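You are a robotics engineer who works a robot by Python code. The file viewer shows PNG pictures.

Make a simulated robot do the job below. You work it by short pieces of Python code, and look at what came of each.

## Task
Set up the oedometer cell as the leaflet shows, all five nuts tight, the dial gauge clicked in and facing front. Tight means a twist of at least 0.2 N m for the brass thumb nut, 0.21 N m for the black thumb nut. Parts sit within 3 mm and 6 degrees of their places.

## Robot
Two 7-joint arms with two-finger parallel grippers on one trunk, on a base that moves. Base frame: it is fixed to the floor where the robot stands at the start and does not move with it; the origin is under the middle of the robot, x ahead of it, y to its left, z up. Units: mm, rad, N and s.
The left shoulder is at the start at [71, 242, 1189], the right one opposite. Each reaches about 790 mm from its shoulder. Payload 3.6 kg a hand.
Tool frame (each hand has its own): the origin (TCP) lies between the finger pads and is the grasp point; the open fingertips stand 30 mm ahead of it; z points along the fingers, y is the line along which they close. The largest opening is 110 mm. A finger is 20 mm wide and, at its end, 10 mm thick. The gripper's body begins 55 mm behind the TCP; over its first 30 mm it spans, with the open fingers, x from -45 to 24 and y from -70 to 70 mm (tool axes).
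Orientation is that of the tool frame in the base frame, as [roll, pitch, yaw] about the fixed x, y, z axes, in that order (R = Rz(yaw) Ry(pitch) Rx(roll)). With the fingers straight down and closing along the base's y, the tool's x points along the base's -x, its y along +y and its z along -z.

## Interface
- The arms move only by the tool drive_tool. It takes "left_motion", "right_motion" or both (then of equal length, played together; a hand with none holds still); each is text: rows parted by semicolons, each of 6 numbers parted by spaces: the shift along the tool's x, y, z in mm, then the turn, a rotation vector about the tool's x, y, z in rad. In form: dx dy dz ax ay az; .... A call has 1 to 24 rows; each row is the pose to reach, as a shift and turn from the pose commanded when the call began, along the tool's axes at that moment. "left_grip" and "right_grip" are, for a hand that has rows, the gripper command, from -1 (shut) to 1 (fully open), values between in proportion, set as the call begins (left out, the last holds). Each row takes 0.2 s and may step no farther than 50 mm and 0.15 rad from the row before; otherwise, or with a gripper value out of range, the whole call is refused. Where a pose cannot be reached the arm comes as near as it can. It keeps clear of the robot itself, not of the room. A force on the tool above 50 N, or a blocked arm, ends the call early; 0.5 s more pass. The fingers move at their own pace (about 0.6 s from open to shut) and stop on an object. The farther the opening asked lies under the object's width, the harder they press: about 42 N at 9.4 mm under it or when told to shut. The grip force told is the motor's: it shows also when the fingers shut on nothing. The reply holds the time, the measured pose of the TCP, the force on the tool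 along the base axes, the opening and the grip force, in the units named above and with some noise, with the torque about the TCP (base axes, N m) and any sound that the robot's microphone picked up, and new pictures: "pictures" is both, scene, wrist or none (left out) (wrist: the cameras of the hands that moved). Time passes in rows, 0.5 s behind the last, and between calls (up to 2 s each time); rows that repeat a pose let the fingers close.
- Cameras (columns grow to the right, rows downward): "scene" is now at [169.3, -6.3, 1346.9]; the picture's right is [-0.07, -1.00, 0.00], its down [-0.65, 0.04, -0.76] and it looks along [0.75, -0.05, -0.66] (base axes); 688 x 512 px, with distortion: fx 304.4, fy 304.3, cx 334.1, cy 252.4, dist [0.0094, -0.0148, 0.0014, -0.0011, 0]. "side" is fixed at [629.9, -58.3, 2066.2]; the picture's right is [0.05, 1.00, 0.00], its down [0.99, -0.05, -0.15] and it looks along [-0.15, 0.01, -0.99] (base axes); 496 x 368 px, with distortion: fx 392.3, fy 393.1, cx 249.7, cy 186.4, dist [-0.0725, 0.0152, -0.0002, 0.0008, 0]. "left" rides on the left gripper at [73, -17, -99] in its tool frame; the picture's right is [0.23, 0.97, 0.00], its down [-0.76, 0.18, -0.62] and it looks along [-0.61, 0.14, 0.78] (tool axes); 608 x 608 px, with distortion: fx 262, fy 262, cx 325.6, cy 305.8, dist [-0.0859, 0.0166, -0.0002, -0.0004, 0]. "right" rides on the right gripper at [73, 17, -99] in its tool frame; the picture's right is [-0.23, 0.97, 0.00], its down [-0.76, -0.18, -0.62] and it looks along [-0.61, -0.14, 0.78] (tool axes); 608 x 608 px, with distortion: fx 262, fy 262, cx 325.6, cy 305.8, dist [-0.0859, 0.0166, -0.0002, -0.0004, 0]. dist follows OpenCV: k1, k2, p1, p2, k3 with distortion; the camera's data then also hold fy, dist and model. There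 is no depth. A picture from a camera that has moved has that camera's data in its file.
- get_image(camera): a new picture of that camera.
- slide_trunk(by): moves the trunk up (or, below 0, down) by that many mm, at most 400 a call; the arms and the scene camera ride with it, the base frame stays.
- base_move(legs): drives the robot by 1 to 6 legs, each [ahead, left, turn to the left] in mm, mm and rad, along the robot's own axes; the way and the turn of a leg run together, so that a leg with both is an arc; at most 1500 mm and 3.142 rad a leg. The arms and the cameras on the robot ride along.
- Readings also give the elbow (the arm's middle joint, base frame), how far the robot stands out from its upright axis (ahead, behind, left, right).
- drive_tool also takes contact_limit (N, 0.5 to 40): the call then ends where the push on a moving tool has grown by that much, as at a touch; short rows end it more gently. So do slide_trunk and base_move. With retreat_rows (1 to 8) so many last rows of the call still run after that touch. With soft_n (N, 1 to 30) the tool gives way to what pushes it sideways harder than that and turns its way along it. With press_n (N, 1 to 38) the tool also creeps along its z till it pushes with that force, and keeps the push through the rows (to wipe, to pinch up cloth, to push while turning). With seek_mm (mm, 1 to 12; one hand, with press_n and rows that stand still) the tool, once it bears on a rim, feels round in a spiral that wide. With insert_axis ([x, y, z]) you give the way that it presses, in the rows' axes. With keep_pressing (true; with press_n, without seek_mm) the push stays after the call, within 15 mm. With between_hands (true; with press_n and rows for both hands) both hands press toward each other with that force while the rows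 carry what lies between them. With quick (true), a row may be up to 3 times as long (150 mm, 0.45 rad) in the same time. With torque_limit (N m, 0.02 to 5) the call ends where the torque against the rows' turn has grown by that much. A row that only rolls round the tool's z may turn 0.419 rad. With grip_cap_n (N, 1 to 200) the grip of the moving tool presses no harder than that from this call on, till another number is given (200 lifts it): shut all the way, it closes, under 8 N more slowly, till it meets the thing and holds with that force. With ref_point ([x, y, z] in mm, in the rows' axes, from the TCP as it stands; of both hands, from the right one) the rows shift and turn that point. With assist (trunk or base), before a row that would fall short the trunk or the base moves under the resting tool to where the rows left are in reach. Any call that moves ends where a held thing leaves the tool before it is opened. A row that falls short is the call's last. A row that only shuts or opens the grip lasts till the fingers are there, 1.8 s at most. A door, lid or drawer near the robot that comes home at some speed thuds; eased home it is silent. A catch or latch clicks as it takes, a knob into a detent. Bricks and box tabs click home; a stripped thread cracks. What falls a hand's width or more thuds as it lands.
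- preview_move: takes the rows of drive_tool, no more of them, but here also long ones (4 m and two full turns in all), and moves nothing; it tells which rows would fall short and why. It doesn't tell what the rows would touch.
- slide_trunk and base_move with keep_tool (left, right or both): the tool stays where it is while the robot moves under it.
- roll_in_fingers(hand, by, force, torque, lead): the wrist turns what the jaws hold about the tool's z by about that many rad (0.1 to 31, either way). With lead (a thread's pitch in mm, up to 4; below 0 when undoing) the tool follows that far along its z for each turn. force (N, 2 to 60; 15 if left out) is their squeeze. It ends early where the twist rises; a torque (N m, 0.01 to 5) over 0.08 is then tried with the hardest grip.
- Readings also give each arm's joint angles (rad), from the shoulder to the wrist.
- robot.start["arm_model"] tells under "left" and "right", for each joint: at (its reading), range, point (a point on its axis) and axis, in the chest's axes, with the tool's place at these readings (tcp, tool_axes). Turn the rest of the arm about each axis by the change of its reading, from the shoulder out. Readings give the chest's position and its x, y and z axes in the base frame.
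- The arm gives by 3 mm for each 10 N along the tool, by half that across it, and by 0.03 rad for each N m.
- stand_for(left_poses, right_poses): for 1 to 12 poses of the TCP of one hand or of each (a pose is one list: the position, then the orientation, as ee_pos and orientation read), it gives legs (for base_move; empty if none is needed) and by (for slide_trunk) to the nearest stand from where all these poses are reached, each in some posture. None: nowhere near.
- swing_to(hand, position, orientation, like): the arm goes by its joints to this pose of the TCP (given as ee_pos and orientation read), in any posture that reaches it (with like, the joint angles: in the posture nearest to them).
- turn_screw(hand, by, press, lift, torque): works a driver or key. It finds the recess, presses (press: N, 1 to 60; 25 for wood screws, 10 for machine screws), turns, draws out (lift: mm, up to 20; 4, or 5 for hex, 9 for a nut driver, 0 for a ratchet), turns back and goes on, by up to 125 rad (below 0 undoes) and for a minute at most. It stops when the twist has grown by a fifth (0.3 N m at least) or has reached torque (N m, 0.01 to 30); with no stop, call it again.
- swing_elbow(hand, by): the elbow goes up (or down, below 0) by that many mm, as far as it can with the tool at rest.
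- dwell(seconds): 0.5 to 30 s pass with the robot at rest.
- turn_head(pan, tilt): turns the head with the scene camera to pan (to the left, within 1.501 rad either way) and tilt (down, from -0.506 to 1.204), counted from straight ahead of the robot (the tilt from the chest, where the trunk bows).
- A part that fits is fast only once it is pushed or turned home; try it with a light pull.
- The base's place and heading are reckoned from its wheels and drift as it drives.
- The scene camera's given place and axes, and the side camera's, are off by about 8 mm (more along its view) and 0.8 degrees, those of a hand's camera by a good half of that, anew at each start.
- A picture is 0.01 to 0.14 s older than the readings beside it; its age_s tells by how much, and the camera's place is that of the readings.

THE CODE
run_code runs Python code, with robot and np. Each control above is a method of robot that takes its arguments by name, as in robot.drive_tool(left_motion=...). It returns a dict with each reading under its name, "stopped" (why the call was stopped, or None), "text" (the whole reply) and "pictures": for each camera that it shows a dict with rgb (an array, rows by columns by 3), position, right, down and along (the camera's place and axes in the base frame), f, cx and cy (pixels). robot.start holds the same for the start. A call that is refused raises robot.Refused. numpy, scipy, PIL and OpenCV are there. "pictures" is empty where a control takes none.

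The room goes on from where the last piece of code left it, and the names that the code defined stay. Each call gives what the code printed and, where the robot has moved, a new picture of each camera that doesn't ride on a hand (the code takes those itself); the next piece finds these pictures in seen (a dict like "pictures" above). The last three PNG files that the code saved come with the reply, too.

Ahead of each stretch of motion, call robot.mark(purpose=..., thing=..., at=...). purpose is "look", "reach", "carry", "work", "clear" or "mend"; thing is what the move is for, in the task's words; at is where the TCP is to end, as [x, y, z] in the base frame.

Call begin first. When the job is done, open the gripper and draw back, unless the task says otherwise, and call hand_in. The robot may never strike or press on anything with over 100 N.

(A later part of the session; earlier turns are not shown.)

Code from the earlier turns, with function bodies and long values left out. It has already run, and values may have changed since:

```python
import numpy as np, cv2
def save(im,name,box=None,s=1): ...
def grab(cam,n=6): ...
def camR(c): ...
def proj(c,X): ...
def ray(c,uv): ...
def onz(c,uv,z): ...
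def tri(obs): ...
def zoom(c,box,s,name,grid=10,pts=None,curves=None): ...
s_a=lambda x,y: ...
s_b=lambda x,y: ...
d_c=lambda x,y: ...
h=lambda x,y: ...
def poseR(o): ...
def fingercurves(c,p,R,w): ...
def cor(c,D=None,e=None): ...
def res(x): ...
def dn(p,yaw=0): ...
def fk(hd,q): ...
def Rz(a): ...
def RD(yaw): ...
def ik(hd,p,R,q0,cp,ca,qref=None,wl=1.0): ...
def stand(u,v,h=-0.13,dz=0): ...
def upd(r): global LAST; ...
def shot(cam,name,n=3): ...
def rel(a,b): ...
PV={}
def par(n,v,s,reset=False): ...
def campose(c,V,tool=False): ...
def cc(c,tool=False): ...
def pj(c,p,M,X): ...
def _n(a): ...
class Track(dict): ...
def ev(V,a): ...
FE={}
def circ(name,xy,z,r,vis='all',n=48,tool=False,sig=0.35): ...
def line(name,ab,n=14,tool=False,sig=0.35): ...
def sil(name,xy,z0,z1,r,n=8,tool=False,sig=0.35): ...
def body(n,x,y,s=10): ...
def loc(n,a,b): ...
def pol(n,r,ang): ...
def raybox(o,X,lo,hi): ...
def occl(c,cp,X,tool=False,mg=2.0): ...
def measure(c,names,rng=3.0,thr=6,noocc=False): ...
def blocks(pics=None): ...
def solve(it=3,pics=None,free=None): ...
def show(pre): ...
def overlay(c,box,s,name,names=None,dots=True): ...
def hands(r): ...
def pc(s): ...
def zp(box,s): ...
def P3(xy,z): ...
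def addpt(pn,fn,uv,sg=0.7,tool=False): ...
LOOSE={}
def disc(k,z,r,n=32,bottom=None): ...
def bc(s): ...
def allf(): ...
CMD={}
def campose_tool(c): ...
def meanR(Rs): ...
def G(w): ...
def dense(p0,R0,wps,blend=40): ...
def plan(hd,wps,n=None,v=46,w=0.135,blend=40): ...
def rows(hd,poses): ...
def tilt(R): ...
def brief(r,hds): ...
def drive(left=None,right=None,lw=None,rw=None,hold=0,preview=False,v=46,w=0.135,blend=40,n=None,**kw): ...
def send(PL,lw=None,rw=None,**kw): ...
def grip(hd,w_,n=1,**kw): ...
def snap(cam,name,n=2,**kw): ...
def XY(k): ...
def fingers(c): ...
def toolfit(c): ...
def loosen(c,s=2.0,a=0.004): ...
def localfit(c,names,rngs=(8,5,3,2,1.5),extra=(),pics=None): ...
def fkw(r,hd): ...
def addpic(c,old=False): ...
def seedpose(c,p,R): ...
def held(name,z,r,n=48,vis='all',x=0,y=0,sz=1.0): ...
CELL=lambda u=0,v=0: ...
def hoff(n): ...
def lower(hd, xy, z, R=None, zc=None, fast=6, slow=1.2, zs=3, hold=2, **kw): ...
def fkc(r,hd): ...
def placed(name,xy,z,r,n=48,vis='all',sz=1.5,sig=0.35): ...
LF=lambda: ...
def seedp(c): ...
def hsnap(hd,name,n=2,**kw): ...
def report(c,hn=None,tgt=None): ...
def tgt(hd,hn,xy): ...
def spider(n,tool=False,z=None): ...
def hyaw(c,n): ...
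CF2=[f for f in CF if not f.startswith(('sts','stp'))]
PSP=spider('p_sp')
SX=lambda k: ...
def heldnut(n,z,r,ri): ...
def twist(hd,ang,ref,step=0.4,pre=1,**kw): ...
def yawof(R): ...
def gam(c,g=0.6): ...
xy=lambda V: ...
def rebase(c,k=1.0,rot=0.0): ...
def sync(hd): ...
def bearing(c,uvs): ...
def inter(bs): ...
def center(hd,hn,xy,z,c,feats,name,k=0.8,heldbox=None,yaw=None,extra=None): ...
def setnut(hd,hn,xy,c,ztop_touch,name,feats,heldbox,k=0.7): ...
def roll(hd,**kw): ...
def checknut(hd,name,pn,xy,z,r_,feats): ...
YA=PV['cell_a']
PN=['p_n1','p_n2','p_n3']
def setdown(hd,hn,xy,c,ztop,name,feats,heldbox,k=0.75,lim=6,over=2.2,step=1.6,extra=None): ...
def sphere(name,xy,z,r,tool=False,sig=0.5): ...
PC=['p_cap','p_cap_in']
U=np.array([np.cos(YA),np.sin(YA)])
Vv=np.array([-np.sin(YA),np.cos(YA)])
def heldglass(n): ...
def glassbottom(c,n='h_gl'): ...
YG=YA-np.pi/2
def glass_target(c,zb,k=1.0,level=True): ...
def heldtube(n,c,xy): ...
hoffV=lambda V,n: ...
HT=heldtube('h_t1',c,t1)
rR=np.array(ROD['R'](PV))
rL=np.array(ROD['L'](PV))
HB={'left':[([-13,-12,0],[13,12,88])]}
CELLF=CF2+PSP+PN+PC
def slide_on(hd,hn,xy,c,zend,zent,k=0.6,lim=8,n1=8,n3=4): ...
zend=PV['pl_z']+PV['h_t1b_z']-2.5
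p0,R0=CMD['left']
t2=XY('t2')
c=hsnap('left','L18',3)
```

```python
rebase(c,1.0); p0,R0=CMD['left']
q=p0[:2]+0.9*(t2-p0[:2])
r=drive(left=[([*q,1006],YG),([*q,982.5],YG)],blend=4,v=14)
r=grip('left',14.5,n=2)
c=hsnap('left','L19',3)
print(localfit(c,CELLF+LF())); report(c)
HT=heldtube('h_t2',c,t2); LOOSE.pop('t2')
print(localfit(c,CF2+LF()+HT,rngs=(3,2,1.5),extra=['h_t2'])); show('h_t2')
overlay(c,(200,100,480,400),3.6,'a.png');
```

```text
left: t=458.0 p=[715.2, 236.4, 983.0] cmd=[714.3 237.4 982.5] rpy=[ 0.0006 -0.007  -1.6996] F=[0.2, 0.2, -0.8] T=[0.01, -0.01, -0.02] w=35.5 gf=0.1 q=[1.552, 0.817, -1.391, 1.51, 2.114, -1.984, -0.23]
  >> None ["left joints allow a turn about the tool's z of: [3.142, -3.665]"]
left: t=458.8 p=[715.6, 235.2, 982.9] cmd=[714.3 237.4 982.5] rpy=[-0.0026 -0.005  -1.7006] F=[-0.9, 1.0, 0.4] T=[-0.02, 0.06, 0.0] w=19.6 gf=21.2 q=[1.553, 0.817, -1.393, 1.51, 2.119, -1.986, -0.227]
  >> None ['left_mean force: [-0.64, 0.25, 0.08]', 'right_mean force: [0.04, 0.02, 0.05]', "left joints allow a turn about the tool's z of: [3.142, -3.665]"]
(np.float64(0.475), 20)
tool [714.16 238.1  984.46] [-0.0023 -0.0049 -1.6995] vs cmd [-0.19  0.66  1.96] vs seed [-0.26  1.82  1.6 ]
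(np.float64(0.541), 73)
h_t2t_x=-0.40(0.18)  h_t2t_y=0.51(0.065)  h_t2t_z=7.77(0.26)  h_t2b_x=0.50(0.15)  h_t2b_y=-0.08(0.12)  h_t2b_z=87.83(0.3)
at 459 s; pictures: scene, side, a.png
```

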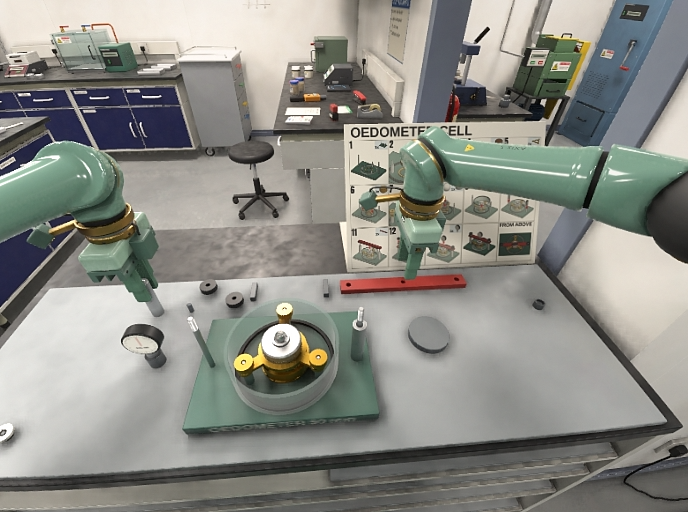

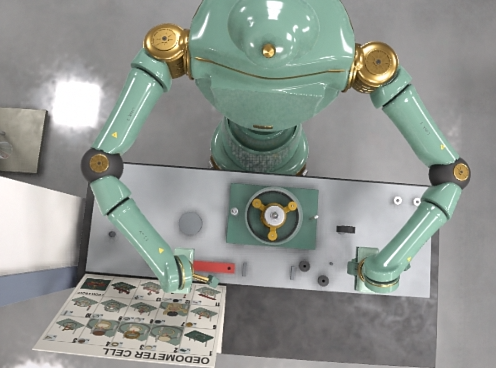

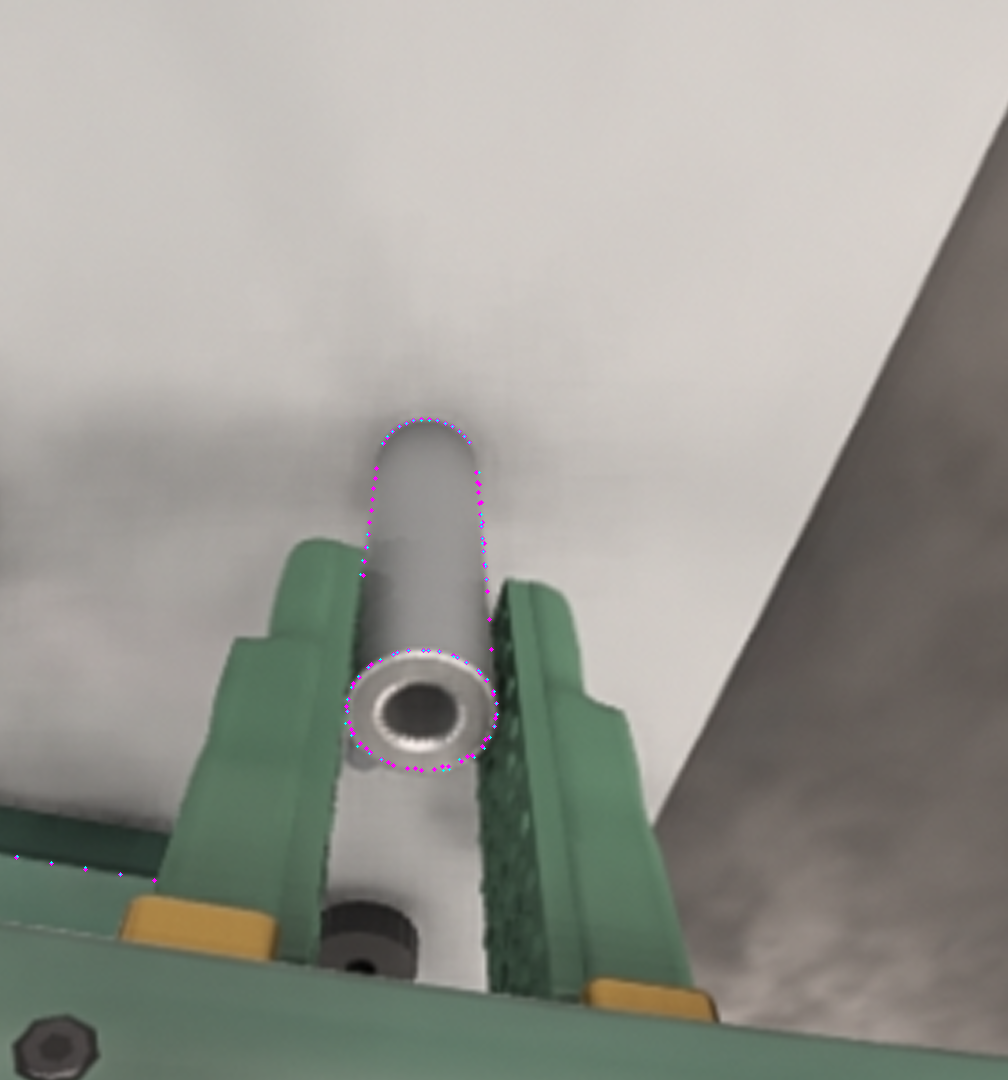

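```python
par('h_t2t_z',6.3,0.3,True); par('h_t2b_z',86.3,0.3,True)
print(localfit(c,CF2+LF()+HT,rngs=(2,1.5),extra=['h_t2t_x','h_t2t_y','h_t2b_x','h_t2b_y'])); show('h_t2')
rebase(c,0.6); p0,R0=CMD['left']
d=tgt('left','h_t2b',rL); zh=PV['rod_z']+9+PV['h_t2b_z']
robot.mark(purpose='carry',thing='second spacer tube',at=[float(d[0]),float(d[1]),1003.])
r=drive(left=[([*p0[:2],1138],YG),([*d,1138],YG),([*d,zh],YG)],blend=50,v=40)
c=hsnap('left','L20',3,held=HB)
print(localfit(c,CELLF+HT+LF(),extra=['h_t2t_x','h_t2t_y','h_t2b_x','h_t2b_y'])); report(c,'h_t2b',rL); show('h_t2')
overlay(c,(130,40,500,400),3.2,'a.png');
```

```text
(np.float64(0.684), 75)
h_t2t_x=-0.46(0.081)  h_t2t_y=0.28(0.063)  h_t2t_z=6.30(0.26)  h_t2b_x=1.04(0.1)  h_t2b_y=-0.12(0.12)  h_t2b_z=86.30(0.3)
left: t=461.2 p=[574.4, 121.0, 1122.0] cmd=[ 573.6  123.7 1125. ] rpy=[-0.0006 -0.005  -1.7006] F=[1.0, 0.2, -1.6] T=[0.0, -0.03, -0.03] w=19.6 gf=21.8 q=[2.004, 0.712, -1.52, 1.974, 2.587, -2.096, 0.442]
  >> None ["left joints allow a turn about the tool's z of: [3.84, -3.316]"]
(np.float64(0.602), 241)
tool [ 574.82  122.18 1122.25] [-0.0001 -0.0064 -1.7019] vs cmd [ 1.17 -1.47 -2.79] vs seed [ 0.96  0.55 -0.05]
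h_t2b [ 1.06  0.01 86.3 ] world [ 574.88  122.68 1035.95] ('off', array([ 1.22, -2.02]))
h_t2t_x=0.45(0.059)  h_t2t_y=0.30(0.053)  h_t2t_z=6.30(0.26)  h_t2b_x=1.06(0.14)  h_t2b_y=0.01(0.11)  h_t2b_z=86.30(0.3)
at 461 s; pictures: scene, side, a.png
```

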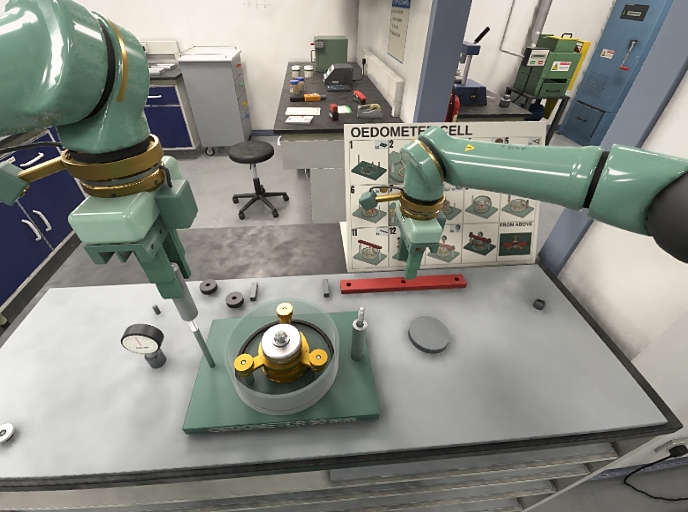

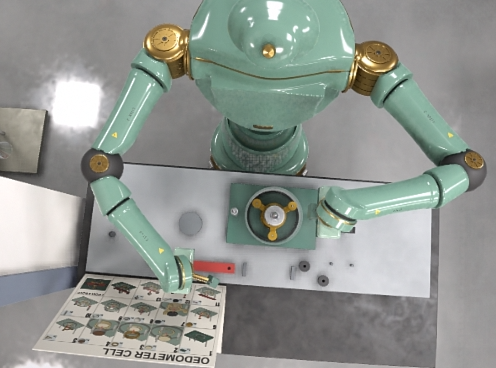

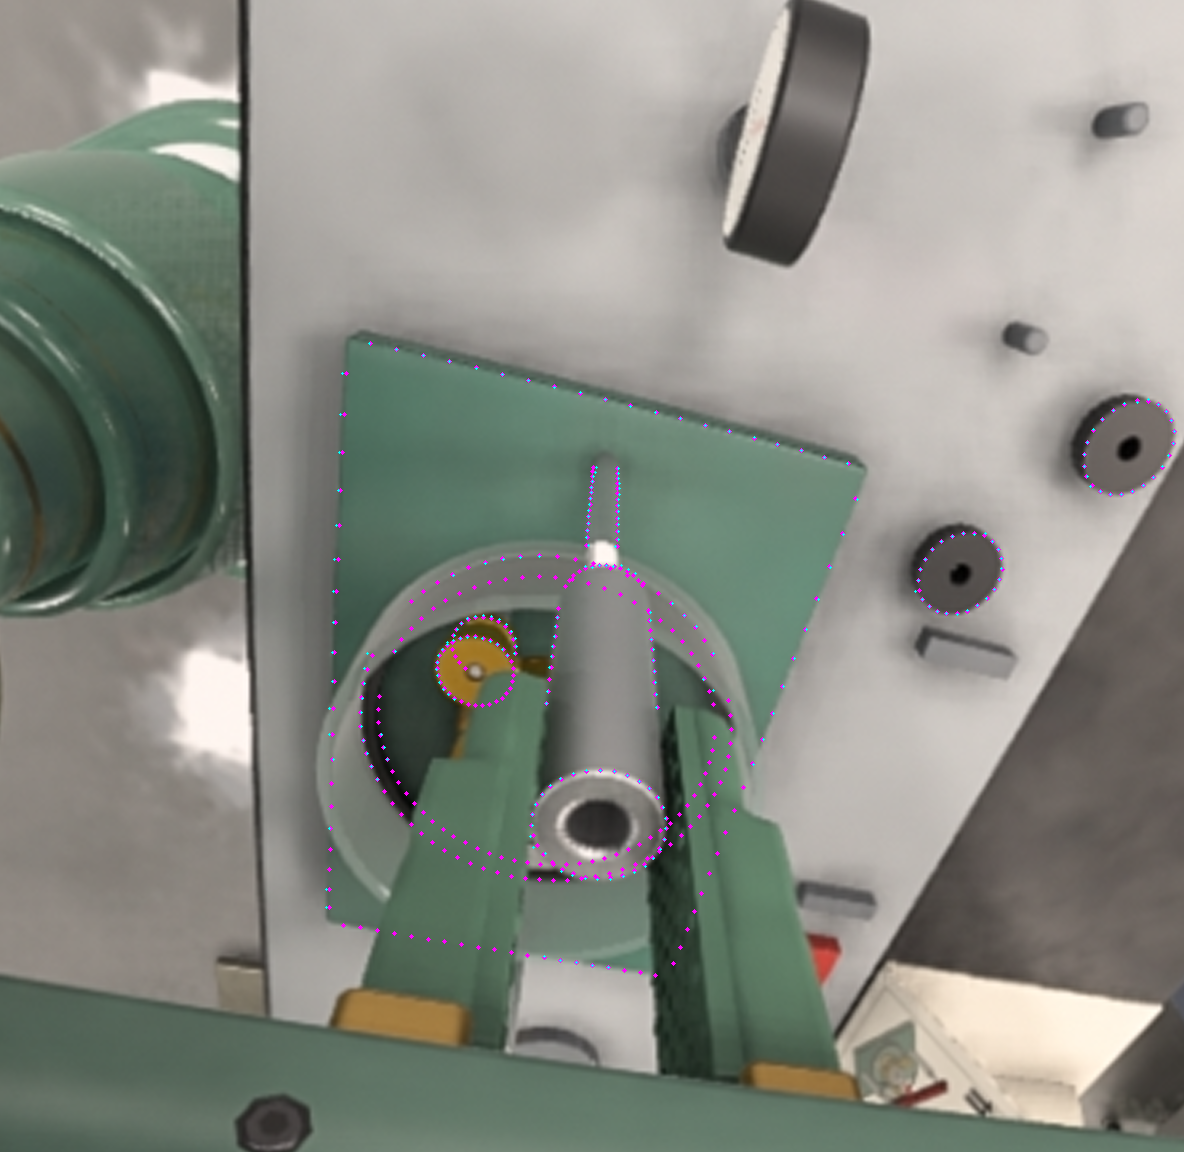

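```python
r=slide_on('left','h_t2b',rL,c,PV['pl_z']+PV['h_t2b_z']-2.5,PV['rod_z']-5+PV['h_t2b_z'],k=0.85,lim=10,n1=8)
c=hsnap('left','L21',3,held=HB)
print(localfit(c,CELLF+HT+LF(),extra=['h_t2t_x','h_t2t_y'])); report(c,'h_t2b',rL); show('h_t2')
overlay(c,(130,40,500,400),3.2,'a.png');
```

```text
left: t=467.9 p=[571.7, 122.9, 1003.4] cmd=[ 573.7  123.4 1000.3] rpy=[-0.0006 -0.005  -1.7006] F=[0.4, -1.0, -0.3] T=[-0.01, -0.01, 0.06] w=19.6 gf=21.4 q=[1.695, 0.744, -1.548, 2.065, 2.19, -1.925, 0.38]
  >> None ["left joints allow a turn about the tool's z of: [3.84, -3.142]"]
(np.float64(0.555), 144)
tool [ 572.93  123.22 1002.07] [-0.0005 -0.0044 -1.7017] vs cmd [-0.79 -0.21  1.78] vs seed [ 1.38 -0.1  -0.86]
h_t2b [ 1.06  0.01 86.3 ] world [572.98 123.9  915.77] ('off', array([-0.68, -0.8 ]))
h_t2t_x=0.50(0.061)  h_t2t_y=0.32(0.053)  h_t2t_z=6.30(0.26)  h_t2b_x=1.06(0.14)  h_t2b_y=0.01(0.11)  h_t2b_z=86.30(0.3)
at 468 s; pictures: scene, side, a.png
```

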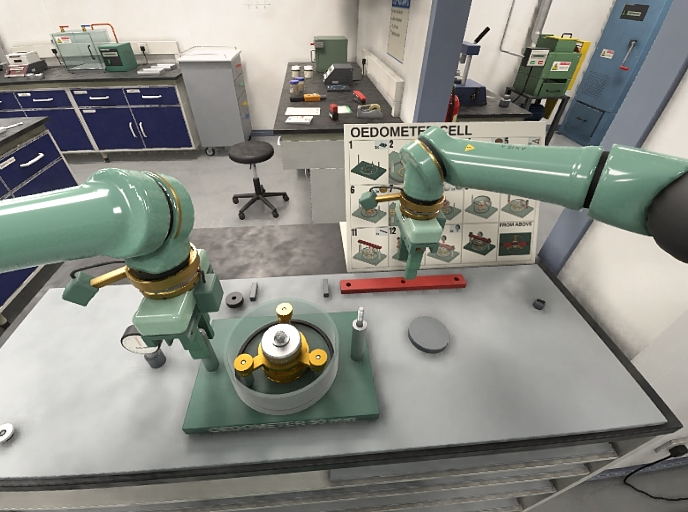

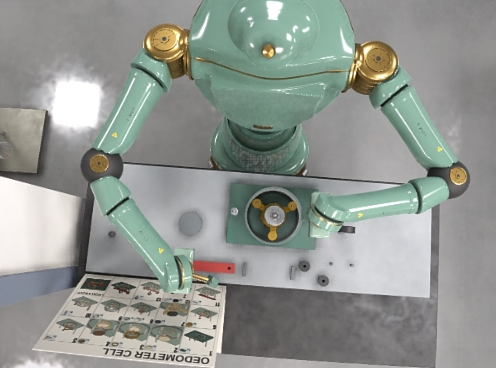

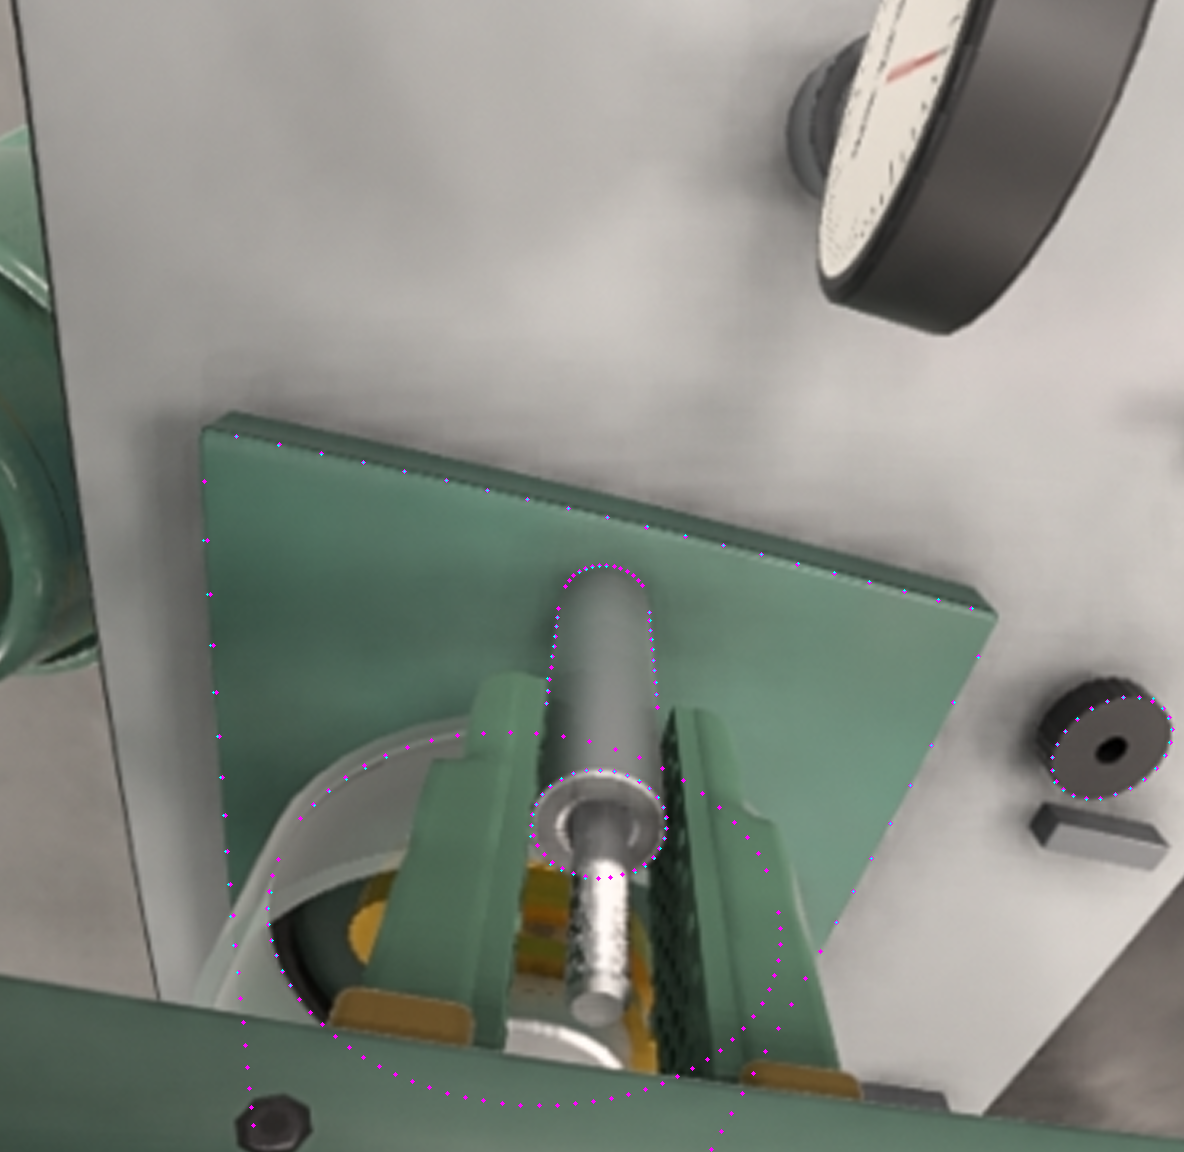

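```python
rebase(c,1.0)
def beamloc(V,u,v):
    a=V['beam_a']; return (V['beam_x']+u*np.cos(a)-v*np.sin(a),V['beam_y']+u*np.sin(a)+v*np.cos(a))
par('bh_r',4.6,0.8); par('bc_r',4.1,0.8); par('bh_v',110.26,1.0)
circ('bhL',lambda V:beamloc(V,0,V['bh_v']),'beam_z','bh_r',n=20); circ('bhR',lambda V:beamloc(V,0,-V['bh_v']),'beam_z','bh_r',n=16); circ('bhC',lambda V:beamloc(V,0,0),'beam_z','bc_r',n=16)
LOOSE['beam']=['beam0','beam1','beam2','beam3','bhL','bhR','bhC']
cR=hsnap('right','R60',3)
print(localfit(cR,CF2+LF(),extra=['bh_','bc_'])); report(cR); show('bh_ bc_ beam')
overlay(cR,(100,0,420,380),3.2,'a.png');
zoom(cR,(235,5,295,60),14,'b.png',grid=0);zoom(cR,(295,220,345,265),14,'c.png',grid=0);
```

```text
(np.float64(0.317), 91)
tool [ 693.35 -230.64  974.46] [ 0.0082 -0.0006 -1.6988] vs cmd [ 3.66 -1.06 -0.54] vs seed [ 1.21 -0.14 -1.4 ]
beam_x=689.69(0.28)  beam_y=-229.58(0.3)  beam_a=-0.1301(0.0012)  beam_z=907.77(0.31)  beam_hx=14.01(0.056)  beam_hy=126.36(0.18)  bh_r=5.03(0.033)  bc_r=4.55(0.07)  bh_v=110.02(0.13)
at 468 s; pictures: a.png, b.png, c.png
```

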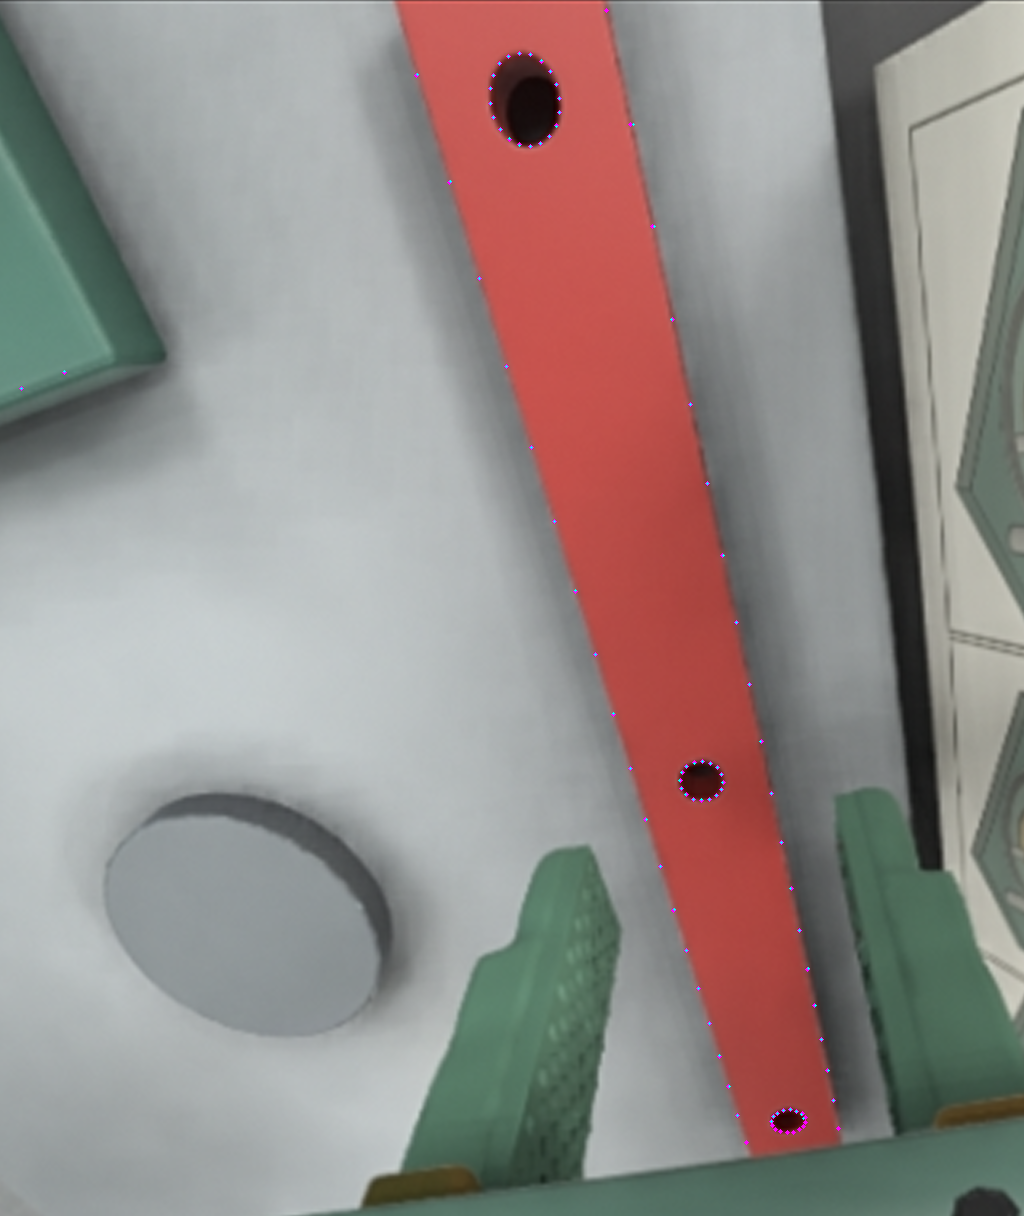

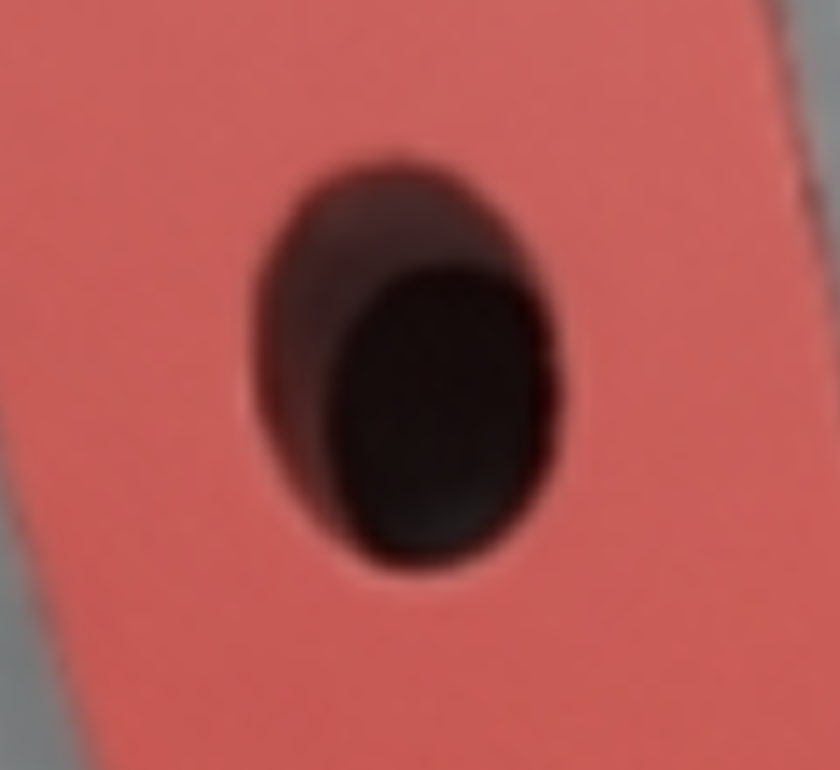

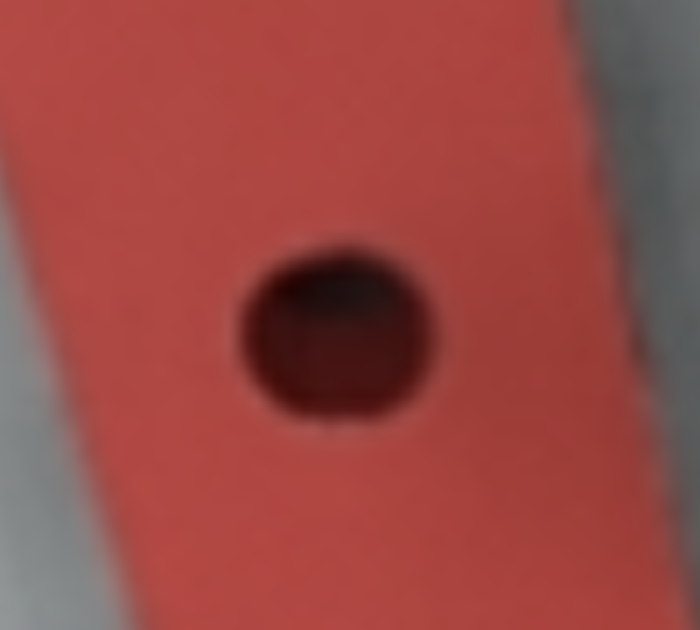

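```python
rebase(cR,1.0); pr,Rr=CMD['right']; bm=XY('beam'); w1=XY('w1'); YB=PV['beam_a']-np.pi/2
p0,R0=CMD['left']
robot.mark(purpose='clear',thing='second spacer tube',at=[float(p0[0]),float(p0[1]),1075.])
r=grip('left',38)
robot.mark(purpose='reach',thing='red beam',at=[float(bm[0]),float(bm[1]),932.])
qr=pr[:2]+0.9*(bm-pr[:2])
r=drive(left=[([*p0[:2],1088],YG),([*w1,1060],YG),([*w1,960],YG)],right=[([*qr,962],YB),([*qr,933],YB)],blend=25,v=42)
cR=hsnap('right','R61',3)
print(localfit(cR,CF2+LF())); report(cR)
c=hsnap('left','L22',3)
print(localfit(c,CELLF+LF())); report(c)
overlay(cR,(100,0,460,400),2.6,'a.png'); overlay(c,(180,60,460,340),4,'b.png');
```

```text
left: t=468.6 p=[572.1, 123.3, 1001.5] cmd=[ 572.9  123.2 1002.1] rpy=[-0.0026 -0.005  -1.7006] F=[-0.1, 0.6, 0.3] T=[-0.01, -0.02, -0.02] w=37.8 gf=0.0 q=[1.693, 0.745, -1.548, 2.065, 2.187, -1.923, 0.379]
  >> None ['left_mean force: [-0.21, -0.27, 0.18]', 'right_mean force: [0.44, -0.05, 0.07]', "left joints allow a turn about the tool's z of: [3.84, -3.142]"]
left: t=471.5 p=[534.0, 392.5, 957.7] cmd=[532.6 391.9 960. ] rpy=[ 0.0016 -0.003  -1.7006] F=[0.4, -0.8, -0.6] T=[-0.01, -0.02, -0.02] w=37.8 gf=0.0 q=[1.567, 1.599, -1.595, 2.175, 2.004, -1.714, -0.457]
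right: t=471.5 p=[688.5, -228.7, 933.2] cmd=[ 690.1 -229.7  933. ] rpy=[ 0.0076  0.     -1.6986] F=[-0.2, 0.0, 0.0] T=[0.0, 0.01, 0.03] w=41.9 gf=0.1 q=[1.717, 0.454, -1.822, 1.255, -1.963, 1.59, -1.26]
  >> None ["left joints allow a turn about the tool's z of: [2.443, -3.316]", "right joints allow a turn about the tool's z of: [4.538, -1.745]"]
(np.float64(0.346), 57)
tool [ 689.72 -229.25  933.22] [ 0.009  -0.0008 -1.6985] vs cmd [-0.34  0.43  0.22] vs seed [ 1.24  0.39 -0.31]
(np.float64(0.449), 40)
tool [534.5  394.33 956.43] [ 0.0032 -0.0025 -1.7008] vs cmd [ 1.93  2.4  -3.57] vs seed [0.72 1.38 0.11]
at 472 s; pictures: scene, side, a.png, b.png
```

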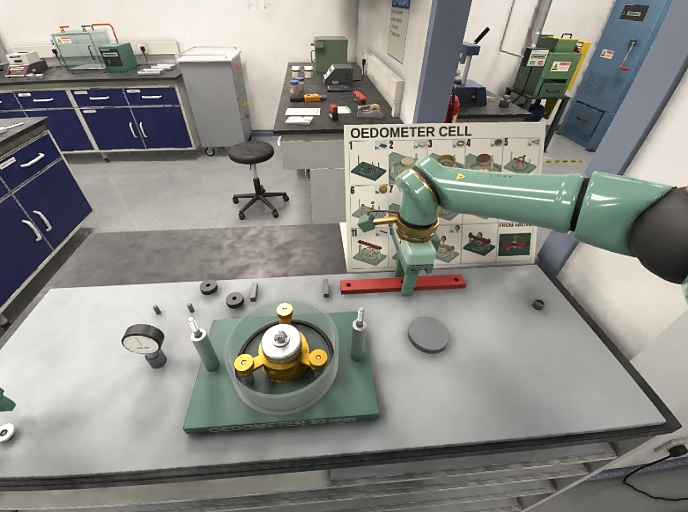

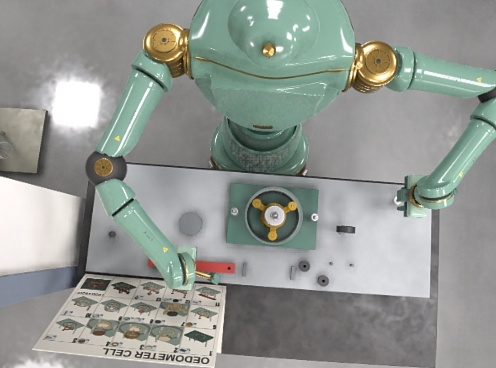

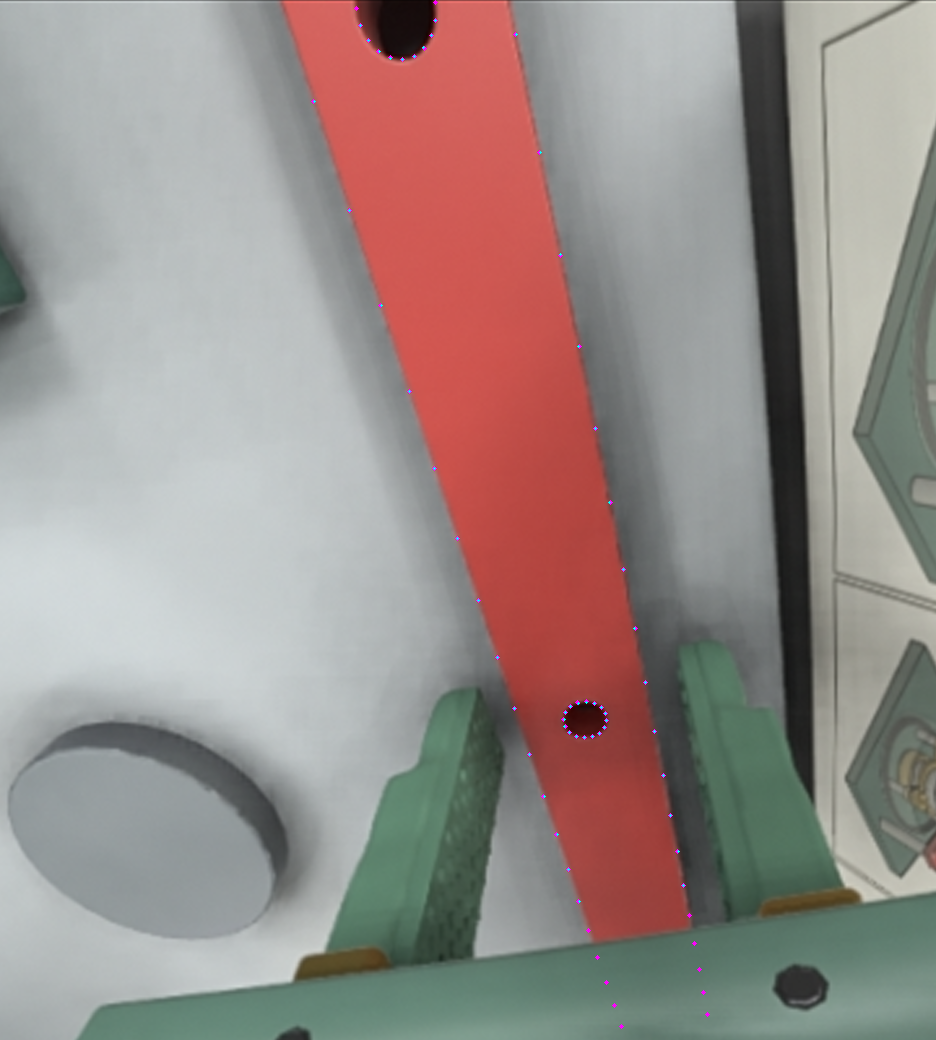

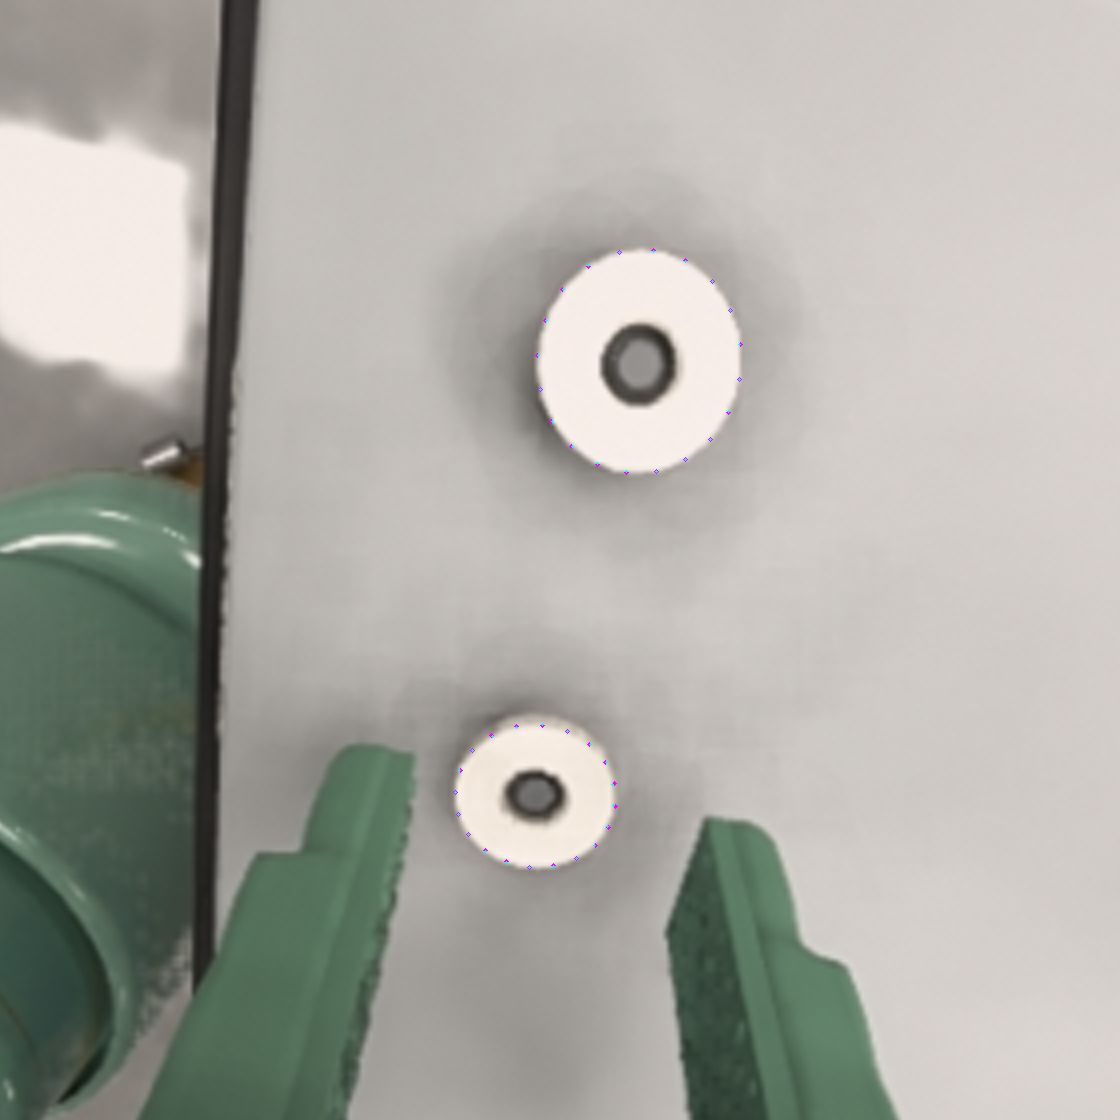

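```python
rebase(cR,1.0)
r=grip('right',19,n=2)
cR=hsnap('right','R62',3)
print(localfit(cR,CF2+LF())); report(cR)
p,R=toolfit(cR); a=R.T@(np.r_[bm,PV['beam_z']]-p); vv=R.T@np.r_[-np.sin(PV['beam_a']),np.cos(PV['beam_a']),0]; print(a,vv)
par('h_bm_x',a[0],1.5,True);par('h_bm_y',a[1],0.7,True);par('h_bm_z',a[2],0.5,True);par('h_bm_a',vv[1],0.01,True);par('h_bm_b',vv[2],0.01,True)
def hb(V,s,t,dz=0):
    e=np.array([1,V['h_bm_a'],V['h_bm_b']]); f=np.array([-V['h_bm_a'],1,0]); g=np.array([-V['h_bm_b'],0,1])
    return hoffV(V,'h_bm')+np.outer(np.atleast_1d(s),e)+np.outer(np.atleast_1d(t),f)+dz*g
for nm,s,r_ in (('h_bmL',lambda V:V['bh_v'],'bh_r'),('h_bmC',lambda V:0,'bc_r')):
    FE[nm]=dict(f=lambda V,t,cp=None,s=s,r_=r_:hb(V,s(V)+V[r_]*np.cos(t),V[r_]*np.sin(t)),ts=lambda V,cp:np.arange(24)*2*np.pi/24,tool=True,sig=0.35,noocc=True)
for sg in (1,-1):
    line(f'h_bme{sg}',lambda V,cp,sg=sg:(hb(V,-70,sg*V['beam_hx'])[0],hb(V,112,sg*V['beam_hx'])[0]),24,tool=True)
HBM=['h_bmL','h_bmC','h_bme1','h_bme-1']; LOOSE.pop('beam')
print(localfit(cR,HBM,rngs=(3,2,1.5),extra=['h_bm'])); show('h_bm')
overlay(cR,(100,0,460,400),2.6,'a.png',names=HBM)
pr=CMD['right'][0]; YC=YA-np.pi/2
d=CELL()-(RD(YC)@hoff('h_bm'))[:2]; zh=PV['rod_z']+8+12+PV['h_bm_z']; print(d,zh)
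wr=[([*pr[:2],1092],YB),([*d,1092],YC),([*d,zh],YC)]
drive(right=wr,blend=45,v=38,preview=True);
```

```text
right: t=472.3 p=[688.8, -228.7, 932.8] cmd=[ 689.7 -229.3  933.2] rpy=[ 0.0076  0.     -1.6986] F=[1.0, 0.1, -0.3] T=[0.02, -0.01, 0.0] w=27.7 gf=37.6 q=[1.717, 0.454, -1.82, 1.253, -1.963, 1.59, -1.262]
  >> None ['left_mean force: [-0.21, -0.06, -0.07]', 'right_mean force: [-0.26, -0.09, 0.82]', "right joints allow a turn about the tool's z of: [4.538, -1.745]"]
(np.float64(0.312), 49)
tool [ 689.59 -229.24  932.75] [ 0.0088 -0.0007 -1.6991] vs cmd [-0.12  0.01 -0.47] vs seed [ 0.71  0.48 -0.71]
[-0.30464175 -0.08002866 24.97241569] [ 0.99999813  0.00181954 -0.0006497 ]
(np.float64(0.317), 116)
h_bm_x=-0.39(0.083)  h_bm_y=-0.11(0.055)  h_bm_z=25.10(0.17)  h_bm_a=0.0027(0.00092)  h_bm_b=-0.0049(0.0044)
[559.62113261  15.72573826] 1074.8438116092525
13 every row is in reach
at 472 s; pictures: scene, side, a.png
```

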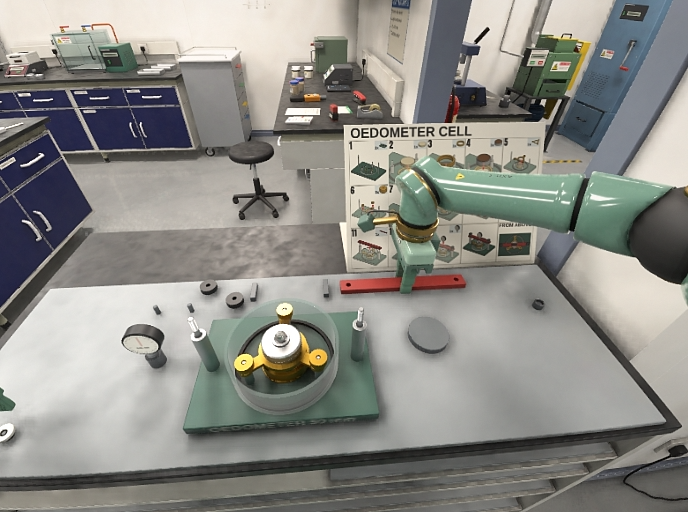

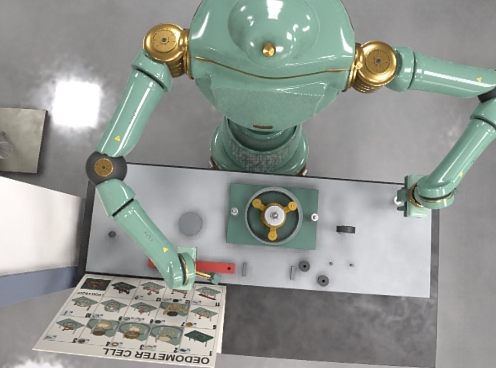

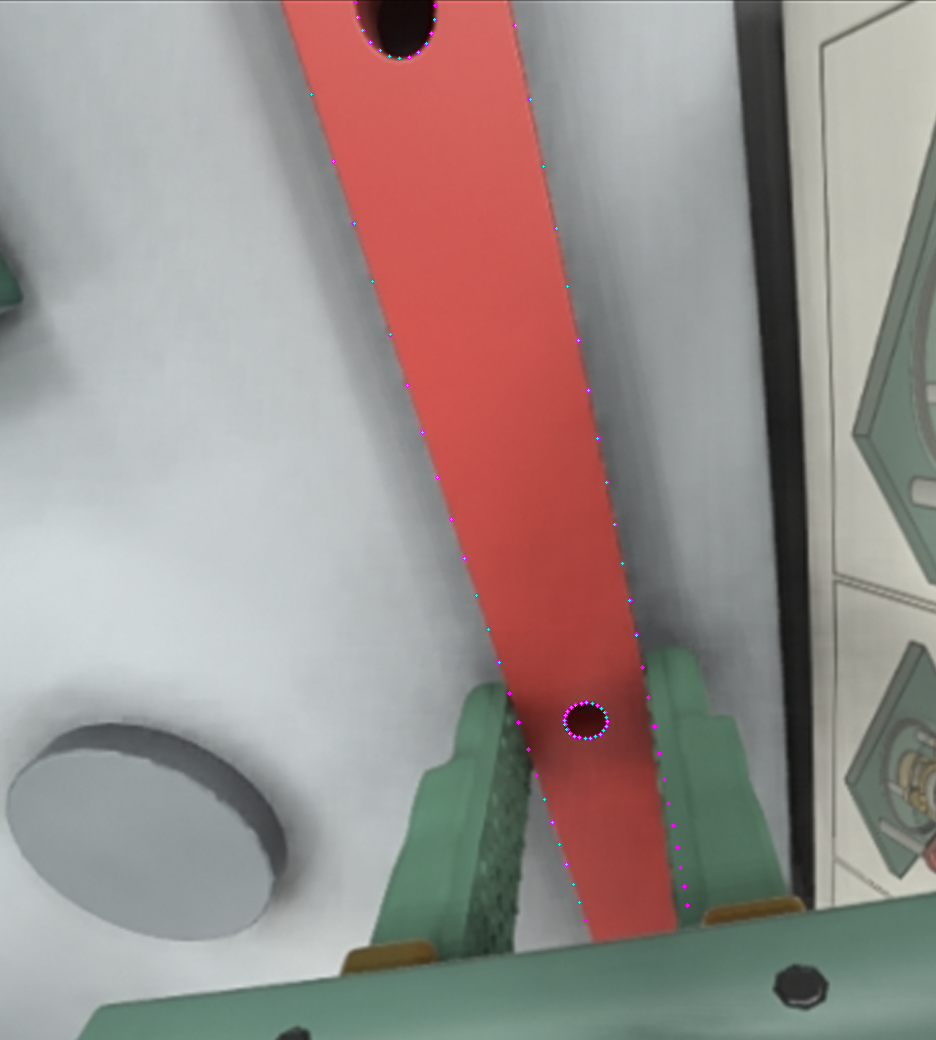

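```python
robot.mark(purpose='carry',thing='red beam',at=[float(d[0]),float(d[1]),1033.5])
r=drive(right=wr,blend=45,v=36)
HBB={'right':[([-128,-15,23],[128,15,38])]}
placed('p_t1',rR,996.4,'t_r',n=24); placed('p_t2',rL,996.4,'t_r',n=24)
CELLF2=['pl0','pl1','pl2','pl3','br_i','br_o','br_ib','sttF','sttL','sttR']+PSP+PN+PC
cR=hsnap('right','R63',3,held=HBB)
print(localfit(cR,CELLF2+HBM+LF(),extra=['h_bm_x','h_bm_y','h_bm_a'])); report(cR,'h_bm',CELL()); show('h_bm')
def beamrep(c):
    p,R=toolfit(c)
    for nm,s,xy in (('L',1,rL),('R',-1,rR)):
        X=p+R@hb(PV,s*PV['bh_v'],0,12)[0]; e=X[:2]-xy; print(nm,X.round(2),'off uv',round(e@U[:2],2),round(e@Vv[:2],2))
beamrep(cR)
overlay(cR,(60,0,560,420),2.4,'a.png')
cS=snap('scene','Sb',3); zoom(cS,(140,260,420,400),5,'b.png',grid=0);
```

```text
right: t=475.4 p=[558.6, 16.8, 1071.5] cmd=[ 559.6   15.7 1074.8] rpy=[ 0.0076 -0.002  -1.6986] F=[0.1, 0.0, -1.8] T=[0.0, 0.02, 0.02] w=27.7 gf=37.8 q=[1.963, 0.072, -1.625, 1.606, -1.916, 1.852, -0.646]
  >> None ["right joints allow a turn about the tool's z of: [4.014, -2.269]"]
(np.float64(0.679), 272)
tool [ 558.15   17.02 1072.13] [ 0.0057 -0.0015 -1.6998] vs cmd [-1.47  1.3  -2.71] vs seed [0.2 1.  0.2]
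h_bm [-0.41 -0.08 25.1 ] world [ 558.15   16.57 1047.03] ('off', array([-1.31,  1.22]))
h_bm_x=-0.41(0.036)  h_bm_y=-0.08(0.043)  h_bm_z=25.10(0.17)  h_bm_a=0.0026(0.00056)  h_bm_b=-0.0049(0.0044)
L [ 572.66  125.68 1035.4 ] off uv -1.12 0.84
R [ 543.78  -92.47 1034.65] off uv -1.66 1.32
at 475 s; pictures: scene, side, a.png, b.png
```

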